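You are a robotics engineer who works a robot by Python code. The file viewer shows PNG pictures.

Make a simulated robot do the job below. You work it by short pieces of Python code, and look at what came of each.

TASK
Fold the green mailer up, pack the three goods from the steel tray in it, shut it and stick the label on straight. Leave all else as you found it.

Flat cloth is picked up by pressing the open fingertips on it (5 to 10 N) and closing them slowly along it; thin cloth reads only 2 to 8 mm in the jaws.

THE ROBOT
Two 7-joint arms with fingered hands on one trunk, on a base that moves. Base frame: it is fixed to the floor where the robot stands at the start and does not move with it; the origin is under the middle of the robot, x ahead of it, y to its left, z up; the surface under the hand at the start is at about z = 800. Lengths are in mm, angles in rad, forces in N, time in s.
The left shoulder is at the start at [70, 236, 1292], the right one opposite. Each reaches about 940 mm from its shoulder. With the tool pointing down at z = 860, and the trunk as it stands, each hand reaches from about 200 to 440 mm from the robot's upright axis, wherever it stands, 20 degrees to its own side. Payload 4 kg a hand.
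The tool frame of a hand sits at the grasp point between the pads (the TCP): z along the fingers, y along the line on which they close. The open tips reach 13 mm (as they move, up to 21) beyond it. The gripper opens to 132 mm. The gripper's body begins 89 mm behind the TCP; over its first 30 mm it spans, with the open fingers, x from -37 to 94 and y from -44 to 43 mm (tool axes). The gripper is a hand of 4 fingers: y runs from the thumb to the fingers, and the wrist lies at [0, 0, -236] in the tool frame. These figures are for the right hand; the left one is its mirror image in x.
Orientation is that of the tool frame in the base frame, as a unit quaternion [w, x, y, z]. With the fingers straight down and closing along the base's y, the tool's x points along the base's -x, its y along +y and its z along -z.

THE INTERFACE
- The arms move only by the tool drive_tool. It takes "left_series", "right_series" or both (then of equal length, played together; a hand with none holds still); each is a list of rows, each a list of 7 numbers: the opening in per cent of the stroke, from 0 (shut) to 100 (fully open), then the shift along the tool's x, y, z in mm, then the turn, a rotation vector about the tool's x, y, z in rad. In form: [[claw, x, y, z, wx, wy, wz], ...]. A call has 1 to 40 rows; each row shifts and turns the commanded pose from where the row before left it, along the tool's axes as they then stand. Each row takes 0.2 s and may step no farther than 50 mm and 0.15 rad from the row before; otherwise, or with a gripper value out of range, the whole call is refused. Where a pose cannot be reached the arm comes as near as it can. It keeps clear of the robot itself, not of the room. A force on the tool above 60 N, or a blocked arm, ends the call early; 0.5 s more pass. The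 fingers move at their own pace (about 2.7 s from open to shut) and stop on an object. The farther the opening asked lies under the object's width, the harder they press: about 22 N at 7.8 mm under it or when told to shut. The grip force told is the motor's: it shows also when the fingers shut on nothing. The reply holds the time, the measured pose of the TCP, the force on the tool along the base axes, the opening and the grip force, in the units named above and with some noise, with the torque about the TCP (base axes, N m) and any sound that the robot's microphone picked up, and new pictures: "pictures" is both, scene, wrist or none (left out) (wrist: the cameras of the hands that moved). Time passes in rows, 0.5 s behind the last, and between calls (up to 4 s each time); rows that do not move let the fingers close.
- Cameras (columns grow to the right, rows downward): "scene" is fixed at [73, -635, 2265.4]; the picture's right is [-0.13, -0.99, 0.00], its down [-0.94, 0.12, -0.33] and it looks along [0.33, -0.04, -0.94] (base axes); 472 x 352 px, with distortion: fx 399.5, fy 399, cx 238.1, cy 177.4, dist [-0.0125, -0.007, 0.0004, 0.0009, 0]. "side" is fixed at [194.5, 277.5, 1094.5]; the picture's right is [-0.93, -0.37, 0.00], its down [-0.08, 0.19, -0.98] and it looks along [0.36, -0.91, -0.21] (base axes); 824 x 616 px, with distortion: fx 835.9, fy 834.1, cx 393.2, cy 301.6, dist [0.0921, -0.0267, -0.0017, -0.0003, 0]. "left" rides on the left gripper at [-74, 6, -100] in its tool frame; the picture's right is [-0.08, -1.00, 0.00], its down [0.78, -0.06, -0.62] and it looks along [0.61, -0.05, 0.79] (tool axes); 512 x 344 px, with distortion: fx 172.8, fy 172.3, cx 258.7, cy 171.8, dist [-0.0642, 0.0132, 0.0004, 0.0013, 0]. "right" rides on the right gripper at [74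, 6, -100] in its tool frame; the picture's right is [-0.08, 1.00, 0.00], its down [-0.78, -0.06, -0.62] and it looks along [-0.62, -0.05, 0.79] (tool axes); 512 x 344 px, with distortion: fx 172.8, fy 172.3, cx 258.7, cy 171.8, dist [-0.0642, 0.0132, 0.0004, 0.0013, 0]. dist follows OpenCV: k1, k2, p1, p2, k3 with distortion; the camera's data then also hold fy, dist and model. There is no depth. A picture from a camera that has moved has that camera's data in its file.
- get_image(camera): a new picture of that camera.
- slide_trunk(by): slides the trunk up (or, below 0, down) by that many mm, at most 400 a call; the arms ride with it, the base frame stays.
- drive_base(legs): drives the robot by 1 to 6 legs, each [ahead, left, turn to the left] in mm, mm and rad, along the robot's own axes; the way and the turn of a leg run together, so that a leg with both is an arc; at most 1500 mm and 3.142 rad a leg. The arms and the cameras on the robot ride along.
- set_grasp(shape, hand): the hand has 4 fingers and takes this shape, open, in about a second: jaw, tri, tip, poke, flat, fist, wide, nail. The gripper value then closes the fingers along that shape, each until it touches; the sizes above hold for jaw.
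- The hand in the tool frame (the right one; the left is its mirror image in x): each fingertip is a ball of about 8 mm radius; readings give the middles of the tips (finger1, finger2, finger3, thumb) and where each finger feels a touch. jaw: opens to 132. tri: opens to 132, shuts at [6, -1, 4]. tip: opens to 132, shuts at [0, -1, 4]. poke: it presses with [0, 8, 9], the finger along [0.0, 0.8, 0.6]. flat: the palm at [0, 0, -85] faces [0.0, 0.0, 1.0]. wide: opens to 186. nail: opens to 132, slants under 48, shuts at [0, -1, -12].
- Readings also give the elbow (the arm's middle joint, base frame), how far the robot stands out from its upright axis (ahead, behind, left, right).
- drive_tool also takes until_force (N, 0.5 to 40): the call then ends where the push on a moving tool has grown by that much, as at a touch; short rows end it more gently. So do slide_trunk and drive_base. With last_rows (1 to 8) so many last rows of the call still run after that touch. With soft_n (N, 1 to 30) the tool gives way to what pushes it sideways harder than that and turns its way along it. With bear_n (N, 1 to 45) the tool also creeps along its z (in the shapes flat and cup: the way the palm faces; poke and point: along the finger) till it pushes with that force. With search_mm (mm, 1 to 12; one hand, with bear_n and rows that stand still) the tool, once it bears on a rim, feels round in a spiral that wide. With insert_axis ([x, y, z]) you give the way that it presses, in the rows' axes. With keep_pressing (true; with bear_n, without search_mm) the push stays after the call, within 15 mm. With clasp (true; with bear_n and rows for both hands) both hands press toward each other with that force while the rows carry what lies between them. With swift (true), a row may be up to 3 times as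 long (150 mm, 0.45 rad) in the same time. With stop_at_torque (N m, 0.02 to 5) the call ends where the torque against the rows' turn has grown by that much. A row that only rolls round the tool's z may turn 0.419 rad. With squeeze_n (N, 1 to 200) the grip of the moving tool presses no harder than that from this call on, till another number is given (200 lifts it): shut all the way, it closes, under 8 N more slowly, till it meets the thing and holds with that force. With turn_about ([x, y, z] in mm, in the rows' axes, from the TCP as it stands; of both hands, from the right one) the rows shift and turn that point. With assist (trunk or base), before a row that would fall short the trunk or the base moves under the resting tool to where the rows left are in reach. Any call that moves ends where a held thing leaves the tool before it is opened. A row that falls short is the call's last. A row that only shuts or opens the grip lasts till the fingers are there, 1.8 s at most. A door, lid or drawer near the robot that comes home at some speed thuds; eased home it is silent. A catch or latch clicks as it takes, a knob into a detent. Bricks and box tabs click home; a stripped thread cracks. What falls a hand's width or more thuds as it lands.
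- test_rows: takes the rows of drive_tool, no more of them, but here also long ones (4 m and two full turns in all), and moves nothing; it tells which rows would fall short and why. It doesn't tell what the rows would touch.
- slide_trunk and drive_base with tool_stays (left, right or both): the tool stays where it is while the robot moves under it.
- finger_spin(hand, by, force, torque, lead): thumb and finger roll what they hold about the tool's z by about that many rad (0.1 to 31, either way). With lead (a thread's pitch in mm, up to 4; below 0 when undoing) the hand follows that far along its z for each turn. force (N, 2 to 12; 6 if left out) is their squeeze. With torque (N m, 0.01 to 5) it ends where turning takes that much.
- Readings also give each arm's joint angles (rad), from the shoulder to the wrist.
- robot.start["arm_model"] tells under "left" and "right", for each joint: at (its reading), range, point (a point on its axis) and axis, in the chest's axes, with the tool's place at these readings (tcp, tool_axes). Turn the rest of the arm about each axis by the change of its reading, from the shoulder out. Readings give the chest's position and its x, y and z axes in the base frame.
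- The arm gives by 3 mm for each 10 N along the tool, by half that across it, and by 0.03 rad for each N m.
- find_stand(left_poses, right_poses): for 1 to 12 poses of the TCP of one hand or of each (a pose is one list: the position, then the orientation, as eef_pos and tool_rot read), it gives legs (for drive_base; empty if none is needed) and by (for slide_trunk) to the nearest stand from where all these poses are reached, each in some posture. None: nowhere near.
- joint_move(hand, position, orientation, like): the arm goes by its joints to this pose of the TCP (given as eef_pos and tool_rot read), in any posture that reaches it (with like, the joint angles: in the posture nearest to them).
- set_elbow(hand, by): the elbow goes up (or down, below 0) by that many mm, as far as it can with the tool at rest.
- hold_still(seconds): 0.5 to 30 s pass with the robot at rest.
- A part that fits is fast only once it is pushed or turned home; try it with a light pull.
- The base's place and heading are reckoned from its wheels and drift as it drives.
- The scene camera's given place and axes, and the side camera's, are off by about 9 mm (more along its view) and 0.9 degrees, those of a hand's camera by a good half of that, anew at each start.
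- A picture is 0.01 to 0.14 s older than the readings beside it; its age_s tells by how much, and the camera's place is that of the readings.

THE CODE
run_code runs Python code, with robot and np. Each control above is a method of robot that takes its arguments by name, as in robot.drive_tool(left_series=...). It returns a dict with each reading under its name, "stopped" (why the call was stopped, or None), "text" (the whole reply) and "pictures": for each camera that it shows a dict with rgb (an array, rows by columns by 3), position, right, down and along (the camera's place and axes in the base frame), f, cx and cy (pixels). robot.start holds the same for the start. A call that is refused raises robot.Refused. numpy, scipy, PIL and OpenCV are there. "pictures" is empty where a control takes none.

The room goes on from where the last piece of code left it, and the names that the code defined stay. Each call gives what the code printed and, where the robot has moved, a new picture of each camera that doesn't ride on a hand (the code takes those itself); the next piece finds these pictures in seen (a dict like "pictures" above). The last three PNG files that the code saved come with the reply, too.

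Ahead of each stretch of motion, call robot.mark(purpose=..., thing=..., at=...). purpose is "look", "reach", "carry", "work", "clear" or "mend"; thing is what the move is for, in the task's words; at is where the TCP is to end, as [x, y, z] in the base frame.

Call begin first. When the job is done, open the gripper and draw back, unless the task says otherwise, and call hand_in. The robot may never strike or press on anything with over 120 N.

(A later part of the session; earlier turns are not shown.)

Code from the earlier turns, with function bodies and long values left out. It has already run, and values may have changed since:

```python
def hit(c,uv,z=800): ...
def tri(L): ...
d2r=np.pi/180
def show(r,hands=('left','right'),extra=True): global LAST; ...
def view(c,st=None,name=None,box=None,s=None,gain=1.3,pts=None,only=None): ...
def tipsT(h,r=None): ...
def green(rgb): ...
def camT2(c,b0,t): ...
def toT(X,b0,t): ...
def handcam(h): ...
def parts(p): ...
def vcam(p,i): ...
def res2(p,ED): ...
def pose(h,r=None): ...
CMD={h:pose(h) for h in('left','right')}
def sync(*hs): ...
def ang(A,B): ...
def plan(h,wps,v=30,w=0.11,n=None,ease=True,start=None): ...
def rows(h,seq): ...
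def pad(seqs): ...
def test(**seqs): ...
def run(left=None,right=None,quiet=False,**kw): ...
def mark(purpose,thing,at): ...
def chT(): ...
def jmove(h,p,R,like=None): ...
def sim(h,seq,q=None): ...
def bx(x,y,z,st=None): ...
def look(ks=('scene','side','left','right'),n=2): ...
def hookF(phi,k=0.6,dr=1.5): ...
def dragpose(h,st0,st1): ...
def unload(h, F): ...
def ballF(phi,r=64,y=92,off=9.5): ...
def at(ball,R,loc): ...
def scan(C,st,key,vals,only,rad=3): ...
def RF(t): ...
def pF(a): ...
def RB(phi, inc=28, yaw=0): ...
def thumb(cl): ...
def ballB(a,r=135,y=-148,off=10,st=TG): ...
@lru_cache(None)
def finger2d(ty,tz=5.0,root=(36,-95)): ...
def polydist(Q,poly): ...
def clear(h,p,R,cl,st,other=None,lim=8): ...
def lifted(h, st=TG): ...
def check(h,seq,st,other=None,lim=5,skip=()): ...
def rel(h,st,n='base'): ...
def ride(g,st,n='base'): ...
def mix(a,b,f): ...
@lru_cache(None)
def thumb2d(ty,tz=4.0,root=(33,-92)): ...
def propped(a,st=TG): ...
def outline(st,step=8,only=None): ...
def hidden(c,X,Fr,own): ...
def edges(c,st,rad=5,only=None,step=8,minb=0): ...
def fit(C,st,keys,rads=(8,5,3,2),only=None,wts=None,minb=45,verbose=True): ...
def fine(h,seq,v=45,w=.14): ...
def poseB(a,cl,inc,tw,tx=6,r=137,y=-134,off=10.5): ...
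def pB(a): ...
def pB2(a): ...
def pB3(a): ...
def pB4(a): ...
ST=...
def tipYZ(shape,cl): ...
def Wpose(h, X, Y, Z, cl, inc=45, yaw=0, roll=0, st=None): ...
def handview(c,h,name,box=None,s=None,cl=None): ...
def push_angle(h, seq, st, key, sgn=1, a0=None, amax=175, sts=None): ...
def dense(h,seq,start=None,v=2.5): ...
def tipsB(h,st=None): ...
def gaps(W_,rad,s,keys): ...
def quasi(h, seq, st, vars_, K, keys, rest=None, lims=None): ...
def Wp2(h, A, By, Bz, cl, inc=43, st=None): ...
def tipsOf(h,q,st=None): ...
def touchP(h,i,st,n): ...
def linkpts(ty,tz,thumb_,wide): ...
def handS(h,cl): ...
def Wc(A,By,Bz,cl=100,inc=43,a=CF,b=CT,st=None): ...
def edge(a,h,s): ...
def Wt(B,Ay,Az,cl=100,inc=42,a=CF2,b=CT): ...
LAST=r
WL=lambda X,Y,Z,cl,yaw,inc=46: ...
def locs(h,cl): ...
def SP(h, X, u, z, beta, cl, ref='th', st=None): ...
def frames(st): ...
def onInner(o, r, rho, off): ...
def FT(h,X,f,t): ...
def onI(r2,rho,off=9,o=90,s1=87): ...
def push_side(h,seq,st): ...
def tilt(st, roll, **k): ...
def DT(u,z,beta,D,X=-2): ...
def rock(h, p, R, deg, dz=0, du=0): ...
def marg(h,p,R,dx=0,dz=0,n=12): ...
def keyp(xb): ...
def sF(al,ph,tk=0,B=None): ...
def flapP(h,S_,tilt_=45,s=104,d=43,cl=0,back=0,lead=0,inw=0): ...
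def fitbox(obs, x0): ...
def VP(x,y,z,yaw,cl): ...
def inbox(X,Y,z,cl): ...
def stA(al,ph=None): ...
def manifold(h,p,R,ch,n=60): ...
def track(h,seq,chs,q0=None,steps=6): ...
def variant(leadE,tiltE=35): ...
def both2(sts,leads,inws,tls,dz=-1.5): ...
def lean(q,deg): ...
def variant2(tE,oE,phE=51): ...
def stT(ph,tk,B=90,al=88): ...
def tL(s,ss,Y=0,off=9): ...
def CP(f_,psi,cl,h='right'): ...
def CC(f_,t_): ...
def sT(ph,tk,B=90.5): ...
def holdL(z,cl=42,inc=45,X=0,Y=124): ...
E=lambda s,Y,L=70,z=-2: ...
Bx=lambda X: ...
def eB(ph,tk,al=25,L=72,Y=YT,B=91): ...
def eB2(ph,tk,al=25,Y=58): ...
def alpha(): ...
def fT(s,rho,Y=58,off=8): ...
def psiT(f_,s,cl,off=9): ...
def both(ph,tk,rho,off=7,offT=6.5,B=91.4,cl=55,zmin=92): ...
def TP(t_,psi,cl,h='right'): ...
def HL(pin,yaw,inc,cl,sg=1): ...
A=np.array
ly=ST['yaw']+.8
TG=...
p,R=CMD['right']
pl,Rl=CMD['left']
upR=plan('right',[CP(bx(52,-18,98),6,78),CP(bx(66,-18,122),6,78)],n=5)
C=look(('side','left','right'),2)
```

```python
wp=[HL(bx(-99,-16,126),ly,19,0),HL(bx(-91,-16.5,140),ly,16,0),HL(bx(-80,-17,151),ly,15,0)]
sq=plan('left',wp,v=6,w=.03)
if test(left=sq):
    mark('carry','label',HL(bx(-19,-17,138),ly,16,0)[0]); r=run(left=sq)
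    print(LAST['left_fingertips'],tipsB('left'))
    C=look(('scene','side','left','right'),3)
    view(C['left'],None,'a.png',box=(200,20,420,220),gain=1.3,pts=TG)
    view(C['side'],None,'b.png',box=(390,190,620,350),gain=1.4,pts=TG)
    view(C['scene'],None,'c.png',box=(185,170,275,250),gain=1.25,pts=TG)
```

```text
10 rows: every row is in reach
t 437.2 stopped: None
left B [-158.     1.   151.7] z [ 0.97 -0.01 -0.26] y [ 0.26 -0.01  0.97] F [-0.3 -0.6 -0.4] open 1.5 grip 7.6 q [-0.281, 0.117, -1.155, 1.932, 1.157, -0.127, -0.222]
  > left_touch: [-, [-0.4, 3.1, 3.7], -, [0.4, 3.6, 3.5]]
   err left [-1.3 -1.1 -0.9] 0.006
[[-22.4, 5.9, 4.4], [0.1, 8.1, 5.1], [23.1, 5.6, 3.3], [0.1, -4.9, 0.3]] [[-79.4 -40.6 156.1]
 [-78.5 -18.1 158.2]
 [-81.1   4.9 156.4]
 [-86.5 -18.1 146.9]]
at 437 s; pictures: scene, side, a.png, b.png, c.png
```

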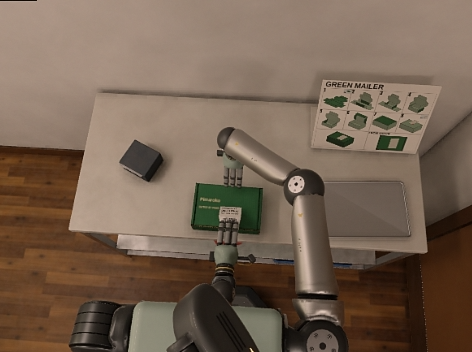

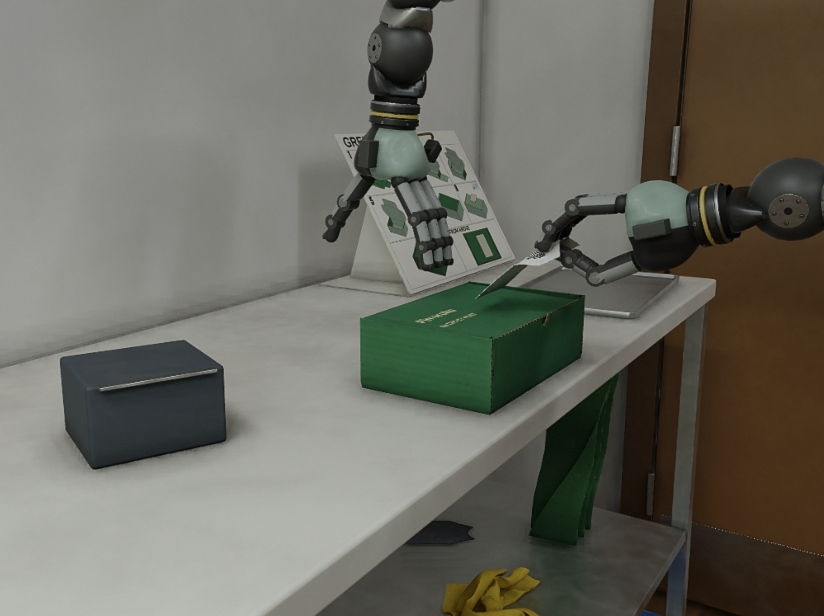

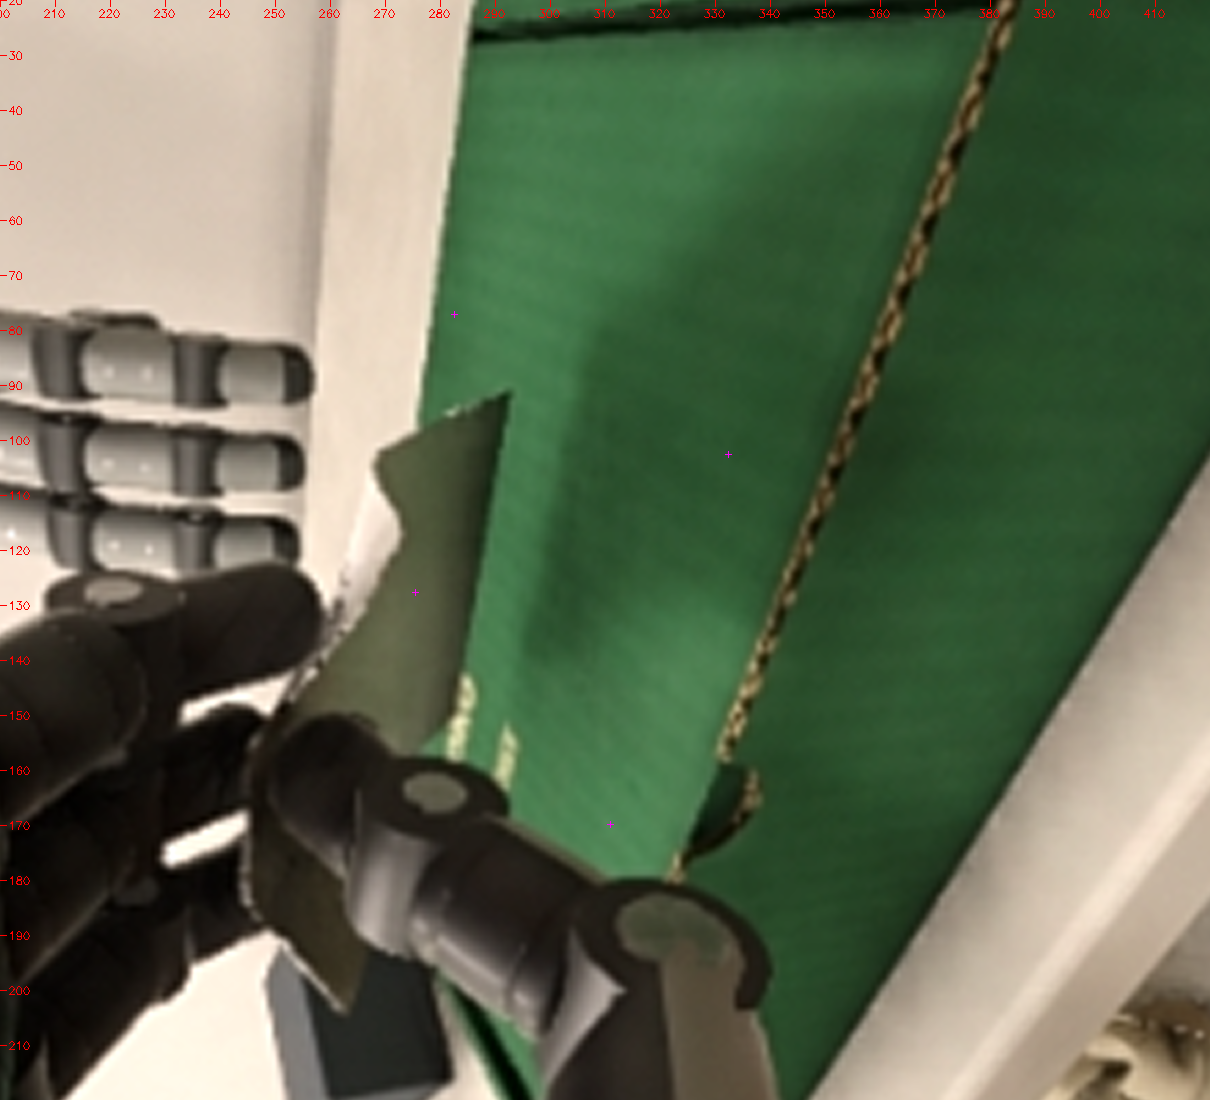

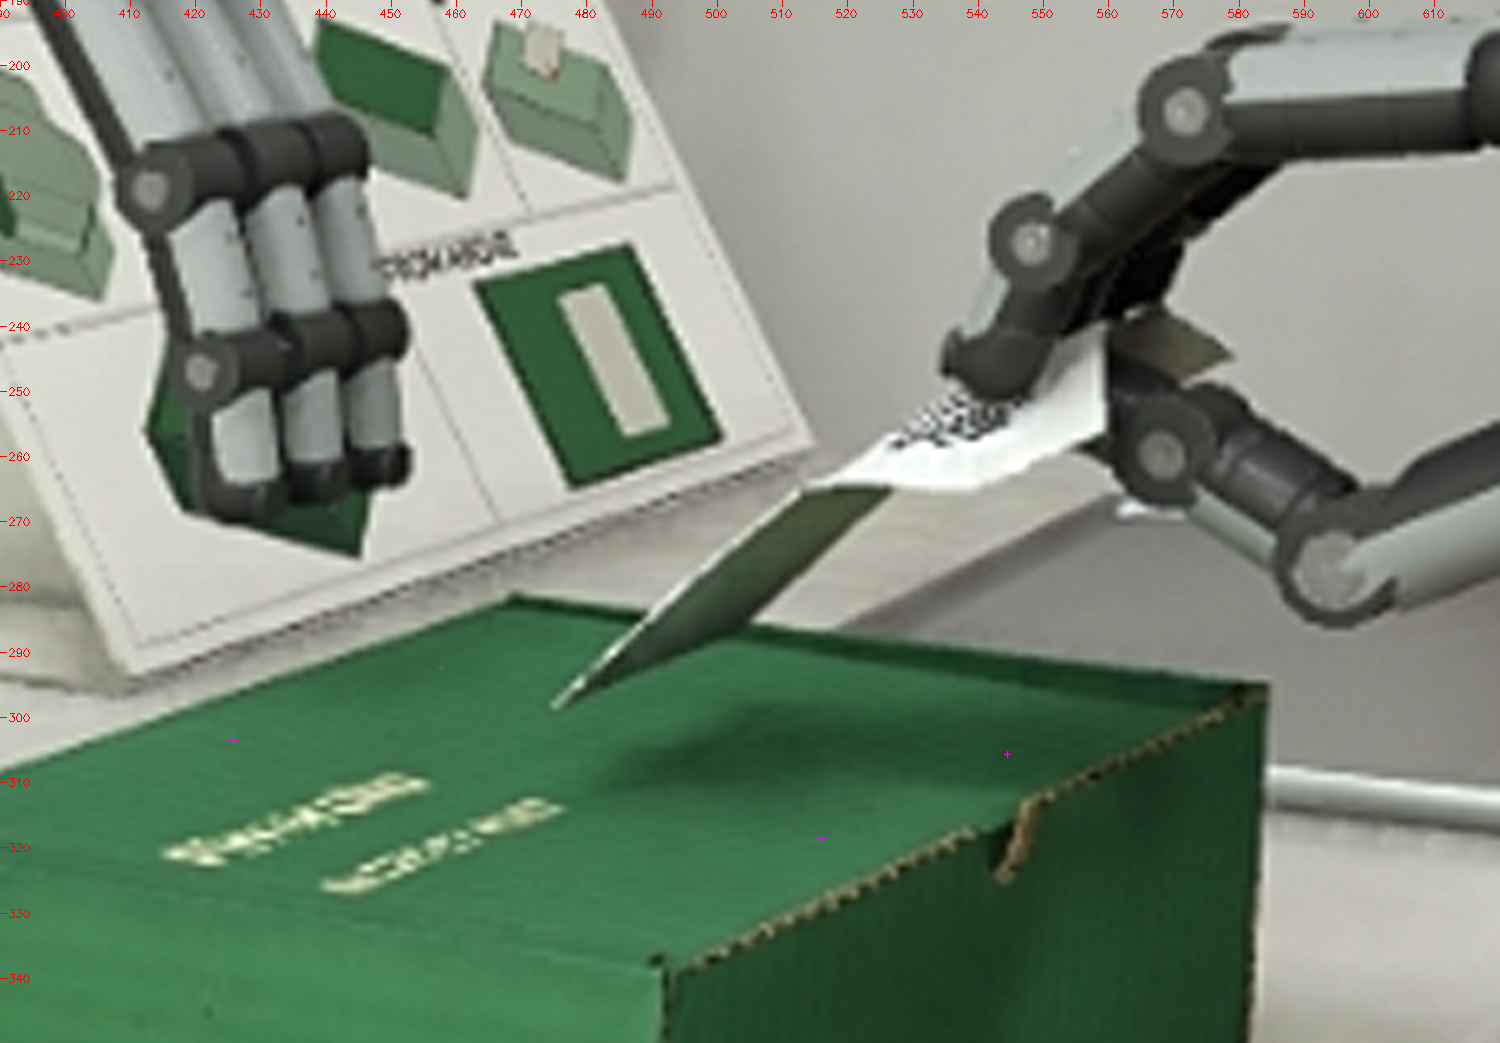

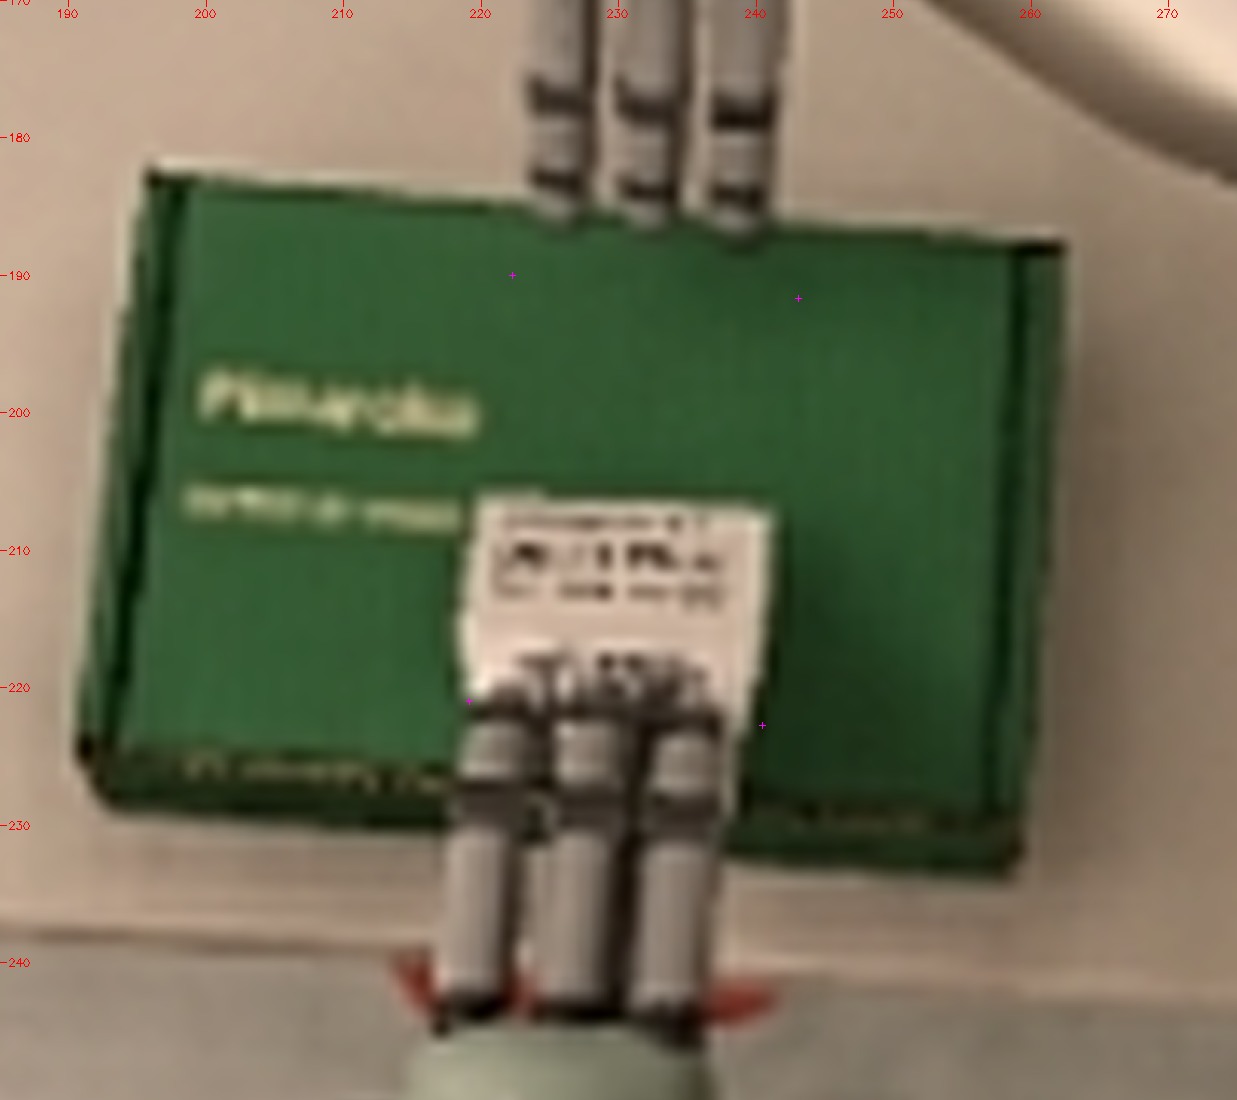

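```python
X1,e1=tri([(C['scene'],A([219.8,205.6])),(C['side'],A([474.8,298.8])),(C['left'],A([283,152.3]))])
X2,e2=tri([(C['scene'],A([241.3,207.1])),(C['left'],A([293.3,90.7]))])
print(Bx(X1),e1,Bx(X2),e2)
X1=tri([(C['scene'],A([219.8,205.6])),(C['side'],A([474.8,298.8]))])[0]; print(Bx(X1),Bx(hit(C['scene'],[(219.8,205.6),(241.3,207.1)],X1[2])))
view(C['right'],ST,'c.png',gain=1.2,box=(330,40,512,230),pts=np.array([X1,X2]),only=['lid'])
print(Bx(CMD['left'][0]+CMD['left'][1]@[0,-.5,4.5]))
```

```text
[-7.7 24.6 90. ] [[-0.4, 0.6], [-0.6, 0.6], [-1.1, -1.8]] [ -4.1 -53.   87.7] [[-0.3, 0.1], [0.0, -1.1]]
[-6.4 22.8 90.5] [[ -5.4  23.2  90.5]
 [ -4.6 -54.2  90.5]]
[-80. -17. 151.]
at 437 s; pictures: c.png
```

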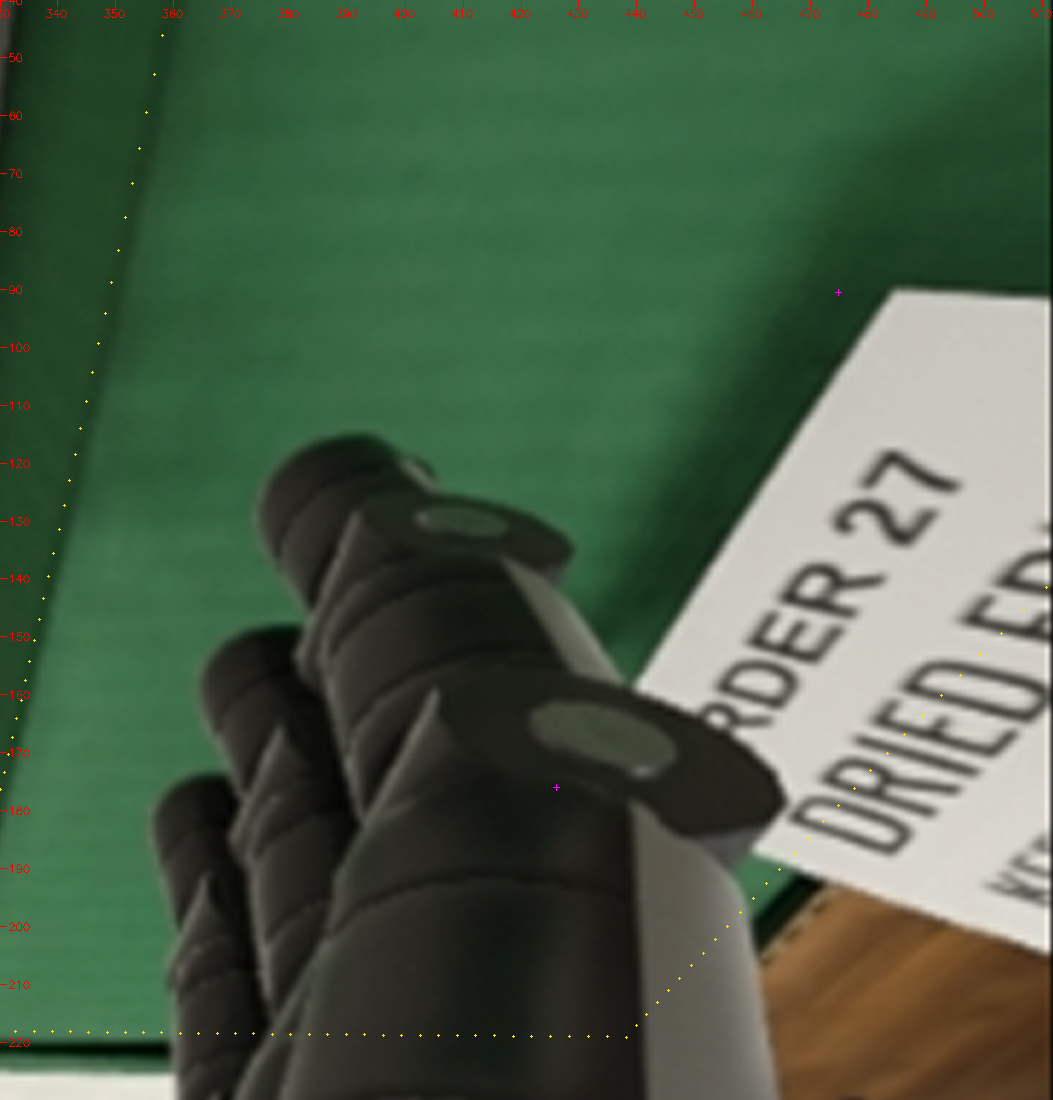

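```python
ly=ST['yaw']+.5
s1_=plan('left',[HL(bx(-30,-18.3,148),ly,15,0)+(14,),HL(bx(-13,-18.5,137.5),ly,15,0)+(5,)])
arc=[HL(bx(60-Lc*np.cos(a*d2r),-18.5,76.5+Lc*np.sin(a*d2r)),ly,inc,0) for a,inc,Lc in[(36,17,95.3),(33,19,95.6),(30,21,95.8),(27.5,23,96),(25,25,96)]]
s2_=plan('left',arc,v=4,w=.03,start=s1_[-1][:2])
sqL=s1_+s2_
qR=CP(bx(41,-19,102),6,78)
sqR=[(*CMD['right'],78)]*len(s1_)+plan('right',[CP(bx(52,-19,116),6,78),qR],n=len(s2_))
check('left',sqL,ST,other=sqR,lim=30,skip=('-eB','-eF','-iL','-dL','-sL','-iR','-dR','-sR'))
print(clear('left',*HL(bx(-22,-18.5,115.5),ly,25,8),ST,other=CP(bx(15,-18,84),6,78),lim=20))
if test(left=sqL,right=sqR):
    mark('carry','label',arc[-1][0]); r=run(left=sqL,right=sqR)
    C=look(('scene','side','left','right'),4); print(tipsB('left'),tipsB('right'))
    view(C['scene'],None,'a.png',box=(185,160,275,240),gain=1.25,pts=TG)
    view(C['side'],None,'b.png',box=(390,210,600,350),gain=1.4,pts=TG)
    view(C['right'],ST,'c.png',gain=1.2,box=(280,0,512,250),pts=TG,only=['lid'])
```

```text
left clearances {'thm-F': (12.2, 17), 'thm-lid': (16.4, 17), 'thm-tuck': (16.4, 17), 'thp-F': (18.6, 17), 'thd-lid': (20.2, 17), 'thp-lid': (23.5, 17), 'thp-tuck': (23.5, 17), 'thtip-lid': (25.4, 17), 'thd-tuck': (29.5, 17)}
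{'thm-F': 5.7, 'thp-F': 12.6, 'thtip-lid': 17.0, 'thd-lid': 12.5, 'thm-lid': 9.7, 'thp-lid': 17.5, 'thm-tuck': 9.7, 'thp-tuck': 17.5, 'f1tip-HAND': 16.6, 'f1d-HAND': 18.8, 'f2tip-HAND': 16.8, 'f2d-HAND': 18.9, 'f3tip-HAND': 17.0, 'f3d-HAND': 19.1}
18 rows: every row is in reach
t 441.2 stopped: None
left B [-105.6   -0.7  117.8] z [ 0.91 -0.02 -0.42] y [ 0.42 -0.01  0.91] F [-1.2 -0.2 -0.3] open 1.1 grip 8.0 q [-0.187, 0.051, -1.035, 1.868, 1.079, -0.398, -0.22]
right B [ 48.   -2.8 110.4] z [ 0.11 -0.   -0.99] y [-0.99  0.03 -0.11] F [-1.  -0.1  0.1] open 143.0 grip 0.0 q [1.588, 0.037, -2.103, 1.155, -1.042, 0.117, -0.36]
  > left_touch: [-, [-0.5, 2.2, 2.5], -, [0.7, 3.0, 3.2]]
   err left [-2.2 -0.2 -1.6] 0.007
   err right [-0.4  1.5 -0.8] 0.007
[[-26.6 -41.1 121.4]
 [-25.1 -18.6 123. ]
 [-27.8   4.4 121.4]
 [-34.9 -18.7 113.3]] [[ 41.  -39.9  99.7]
 [ 41.4 -17.5  99.6]
 [ 40.3   5.9  99.5]
 [201.9 -17.6 118.7]]
at 441 s; pictures: scene, side, a.png, b.png, c.png
```

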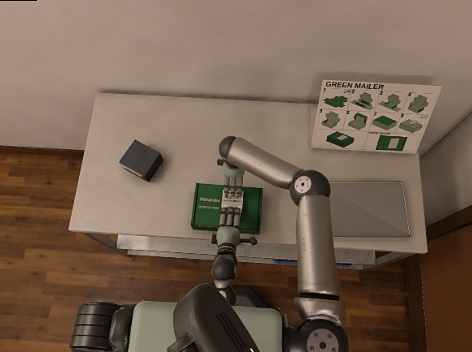

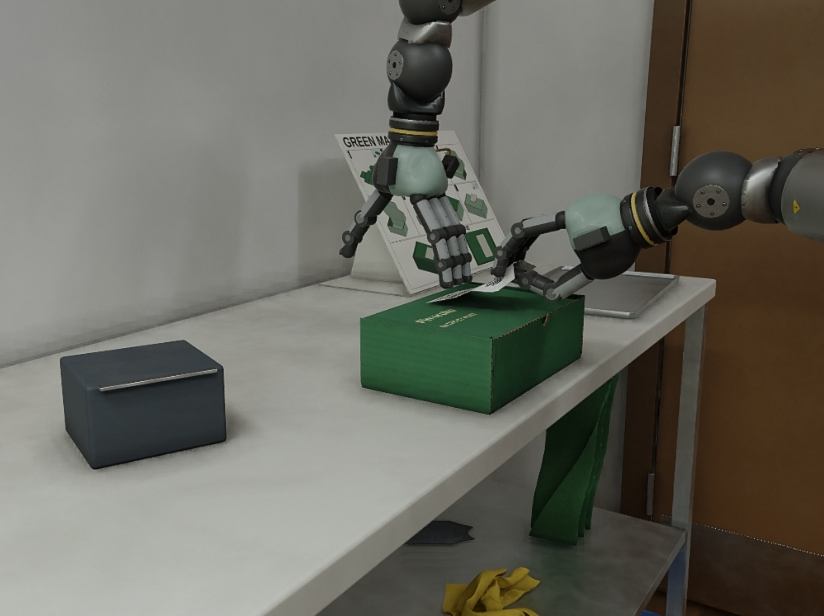

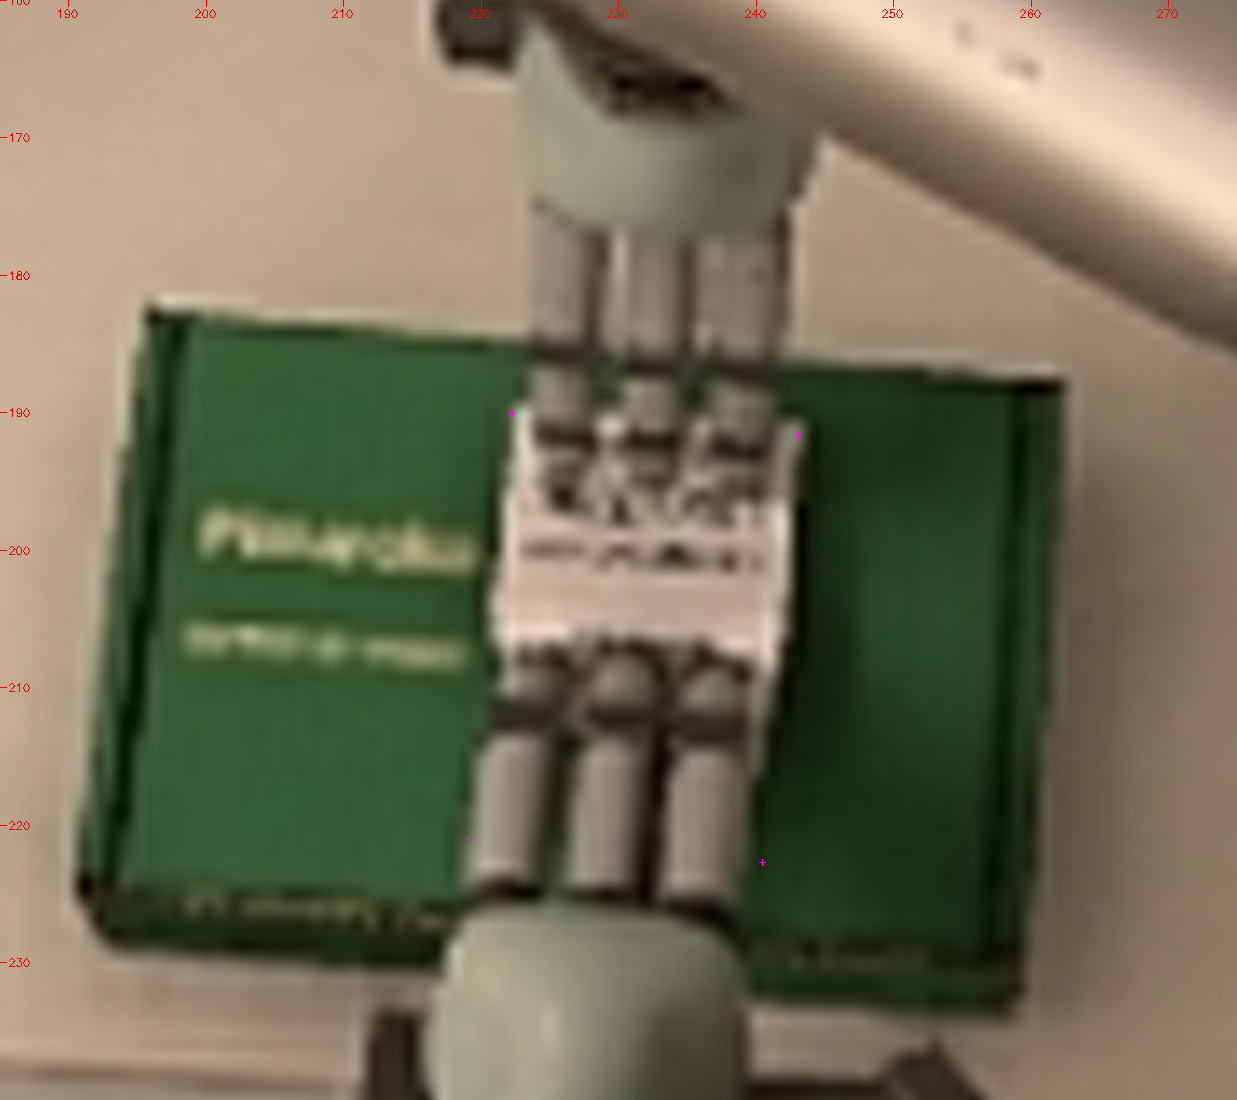

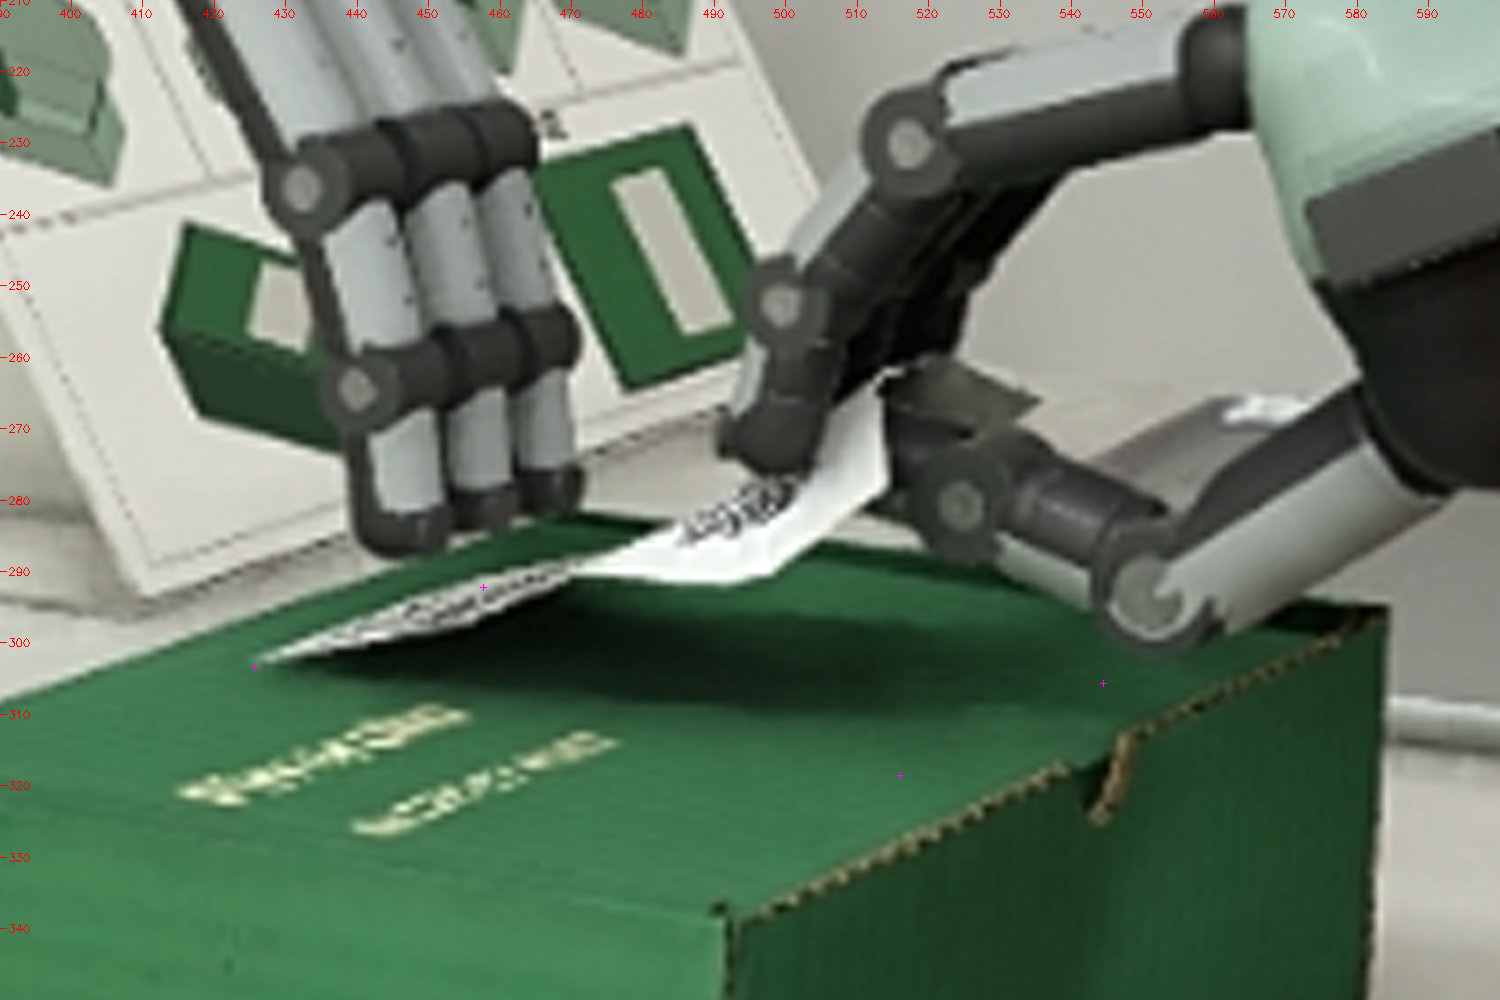

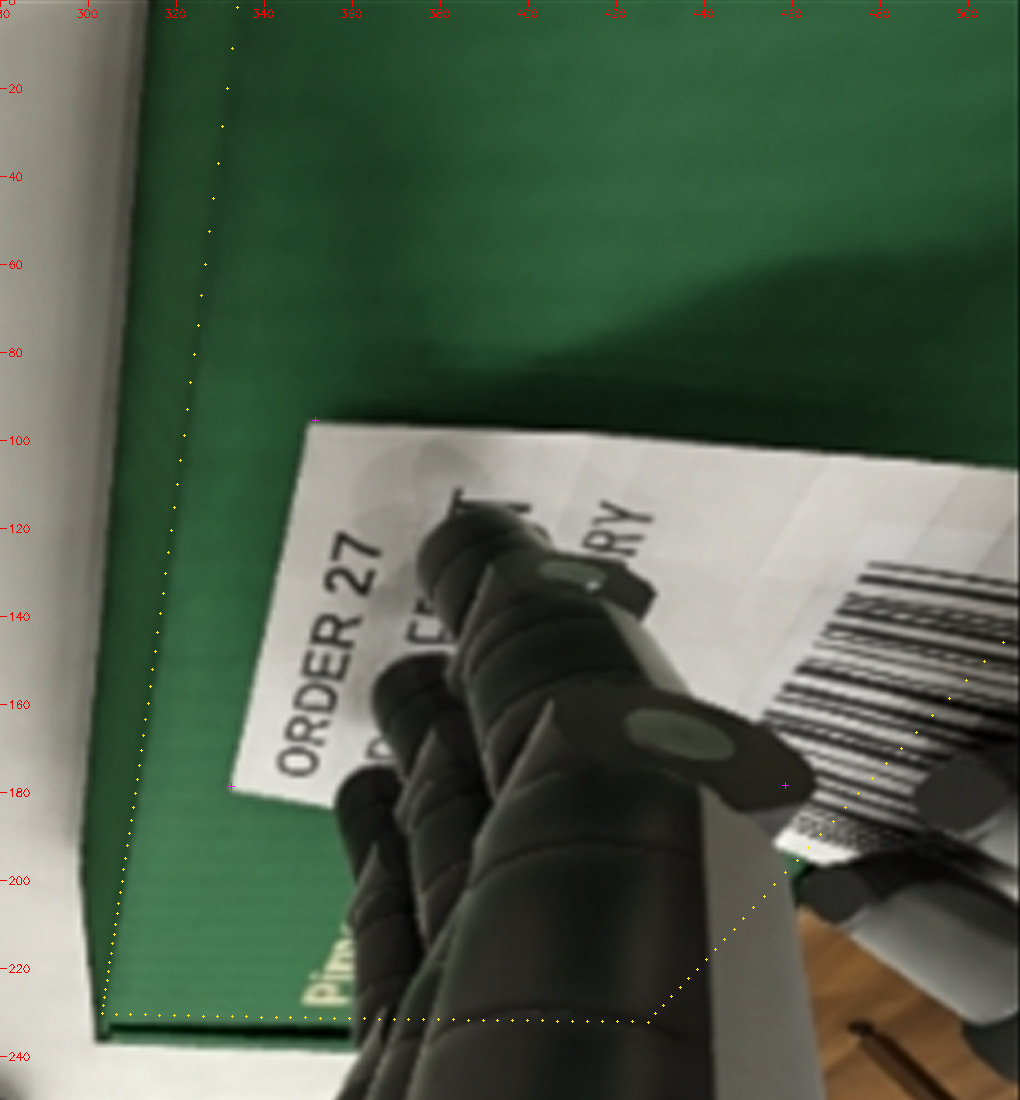

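```python
pL=Bx(CMD['left'][0]+CMD['left'][1]@[0,-.5,4.5]); print(pL)
zs=[97,93,90,87.5,85,83,81.3,80,80,80]; sk=[0,0,.1,.35,.65,.9,1,1,1,1]
sqR=[CP(bx(41,-18.5,z),6,78) for z in zs]
sqL=[HL(bx(pL[0]+5.5*k,-18.5,pL[2]-1.5*k),ly,25,0) for k in sk]
mark('work','label',sqR[-1][0]); r=run(left=sqL,right=sqR)
C=look(('side','left','right'),4); print(tipsB('left'),tipsB('right'))
view(C['left'],None,'a.png',box=(200,20,420,220),gain=1.3,pts=TG)
view(C['side'],None,'b.png',box=(390,210,600,350),gain=1.4,pts=TG)
view(C['right'],ST,'c.png',gain=1.2,box=(280,0,512,250),pts=TG,only=['lid'])
```

```text
[-27.  -18.5 117.1]
t 443.7 stopped: None
left B [-101.1   -1.1  117. ] z [ 0.91 -0.02 -0.42] y [ 0.42 -0.01  0.91] F [-1.2 -1.7  1.2] open 0.1 grip 8.5 q [-0.175, 0.049, -1.025, 1.854, 1.066, -0.405, -0.208]
right B [48.2 -2.3 91.6] z [ 0.1   0.   -0.99] y [-0.99  0.03 -0.1 ] F [0.9 0.2 6.4] open 144.5 grip 0.0 q [1.548, 0.01, -2.121, 1.087, -1.023, 0.133, -0.389]
  > left_touch: [-, [-0.7, 3.1, 4.0], -, [0.1, 2.8, 2.9]]
  > right_touch: [[22.9, 80.8, 8.4], [-0.2, 82.3, 7.5], [-22.5, 80.9, 8.0], -]
   err left [-3.2 -0.4 -0.9] 0.009
   err right [-0.2  1.6  2.4] 0.008
[[-23.5 -41.9 118.4]
 [-19.6 -18.3 123.1]
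 [-23.6   3.9 118.5]
 [-28.5 -18.5 112.5]] [[ 40.1 -39.7  83. ]
 [ 40.5 -16.9  81.5]
 [ 40.4   6.7  82.5]
 [202.2 -16.9  99. ]]
at 444 s; pictures: scene, side, a.png, b.png, c.png
```

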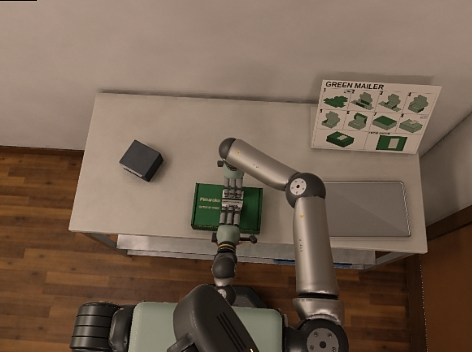

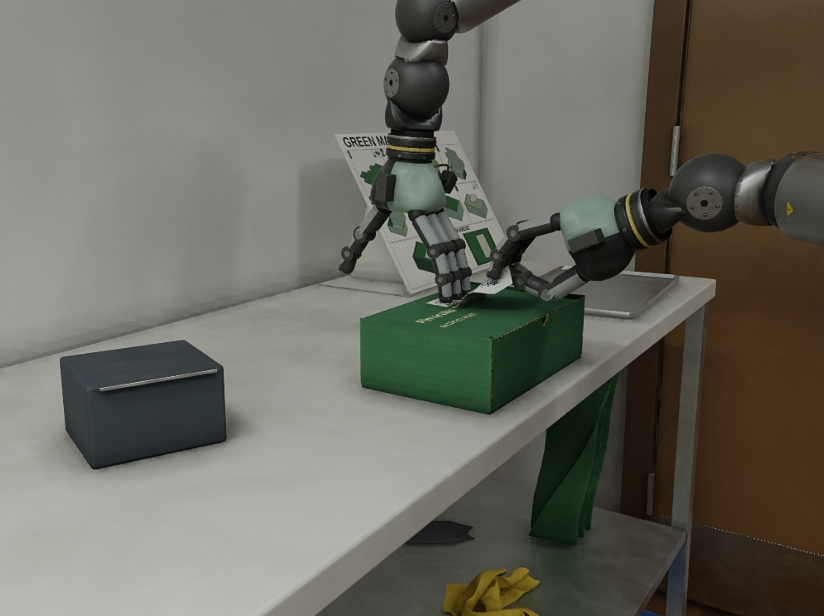

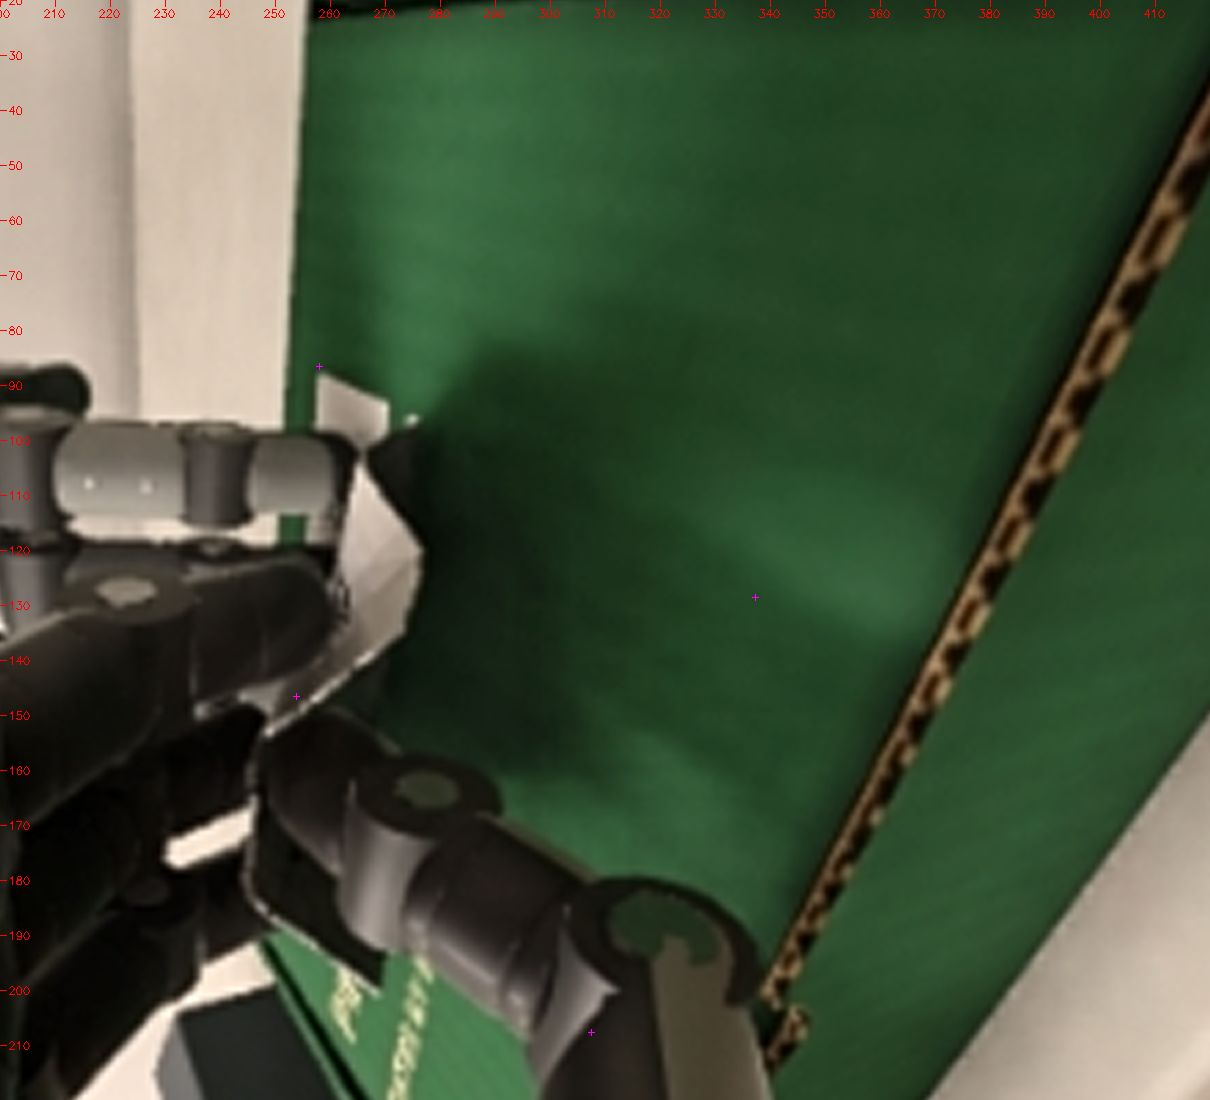

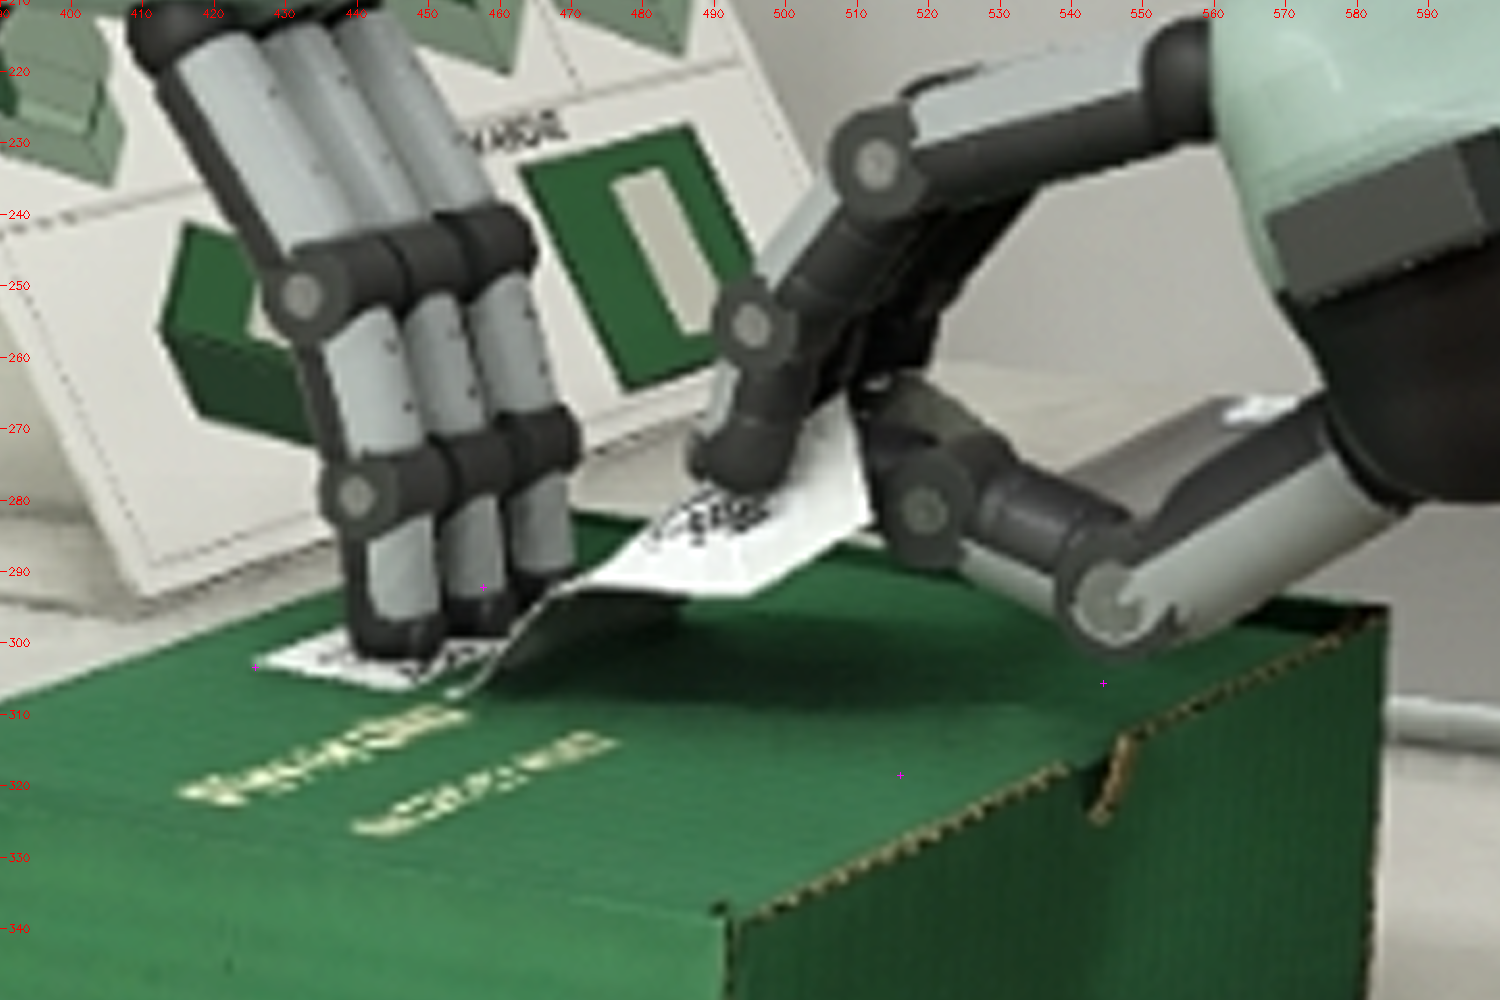

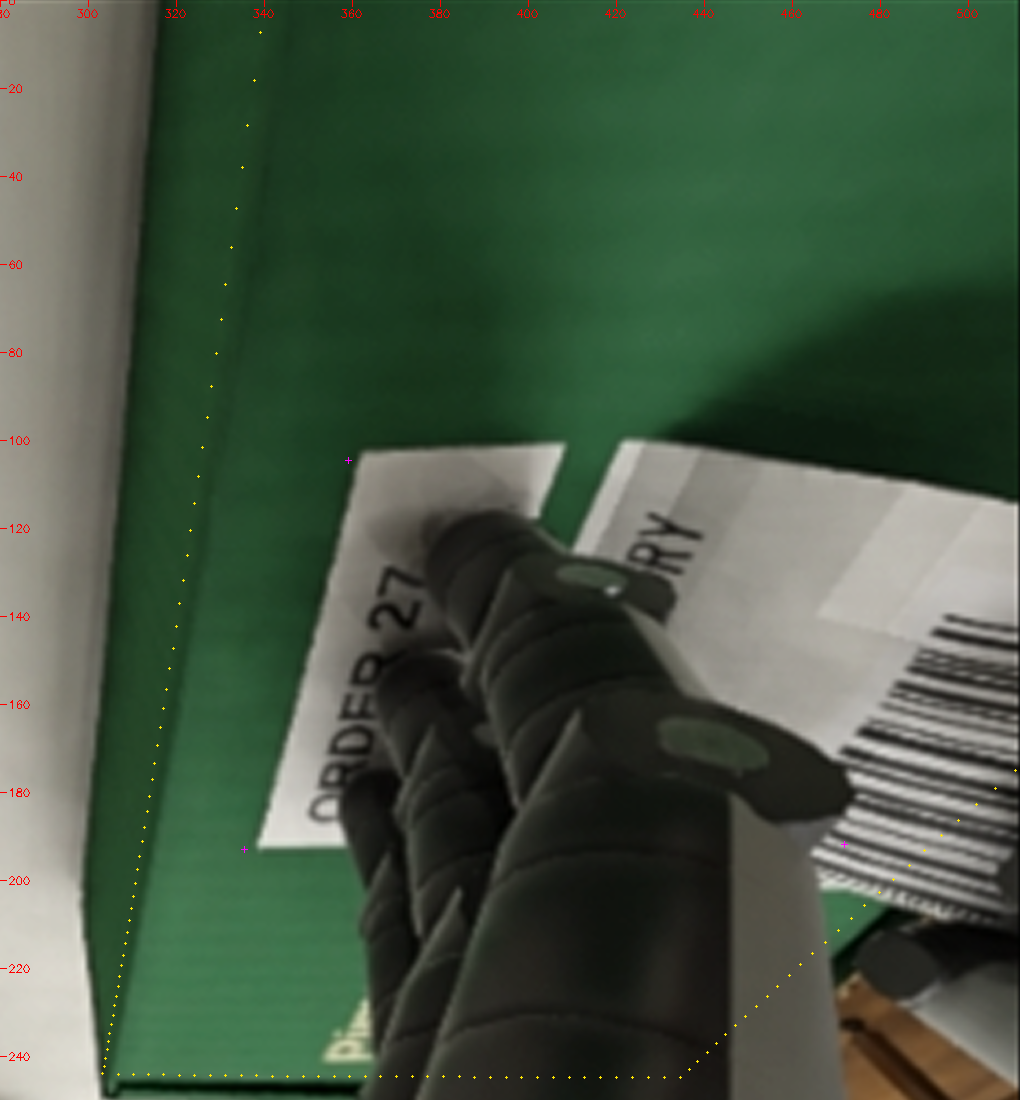

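```python
pL=Bx(CMD['left'][0]+CMD['left'][1]@[0,-.5,4.5]); print(pL)
pr,Rr=CMD['right']
sqL=[HL(bx(pL[0]-d,-18.5,pL[2]+u),ly,25,c) for d,u,c in[(0,0,4),(1,0,8),(2,.5,8),(3,1,8)]]
mark('clear','label',HL(bx(-100,-18.5,112),ly,25,8)[0]); r=run(left=sqL,right=[(pr-[0,0,.7],Rr,78)]*4)
C=look(('side','left','right'),3); print(tipsB('left'),tipsB('right'))
view(C['left'],None,'a.png',box=(200,20,420,220),gain=1.3,pts=TG)
view(C['side'],None,'b.png',box=(390,210,600,350),gain=1.4,pts=TG)
view(C['right'],ST,'c.png',gain=1.2,box=(280,0,512,250),pts=TG,only=['lid'])
```

```text
[-21.5 -18.5 115.6]
t 446.0 stopped: None
left B [-102.    -0.7  117.7] z [ 0.91 -0.02 -0.42] y [ 0.42 -0.01  0.91] F [-0.3  0.6  0.5] open 17.9 grip 0.0 q [-0.18, 0.049, -1.026, 1.859, 1.07, -0.401, -0.213]
right B [47.4 -3.  92.4] z [ 0.09 -0.   -1.  ] y [-0.99  0.02 -0.09] F [1.4 0.1 8.6] open 143.1 grip 0.2 q [1.548, 0.012, -2.119, 1.087, -1.025, 0.136, -0.389]
  > left_touch: [-, -, -, [0.2, -12.9, 0.7]]
  > right_touch: [[23.1, 80.5, 8.0], [-0.7, 80.8, 7.6], [-22.5, 81.2, 8.4], -]
   err left [-1.2 -0.2 -1.2] 0.007
   err right [-1.   0.8  3.9] 0.011
[[-17.8 -41.3 129.2]
 [-18.7 -19.  129.2]
 [-19.3   4.6 129.1]
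 [-34.4 -17.9  96.6]] [[ 40.7 -40.8  81.9]
 [ 40.7 -17.5  82.4]
 [ 40.3   5.4  83.2]
 [201.5 -17.6  99.4]]
at 446 s; pictures: scene, side, a.png, b.png, c.png
```

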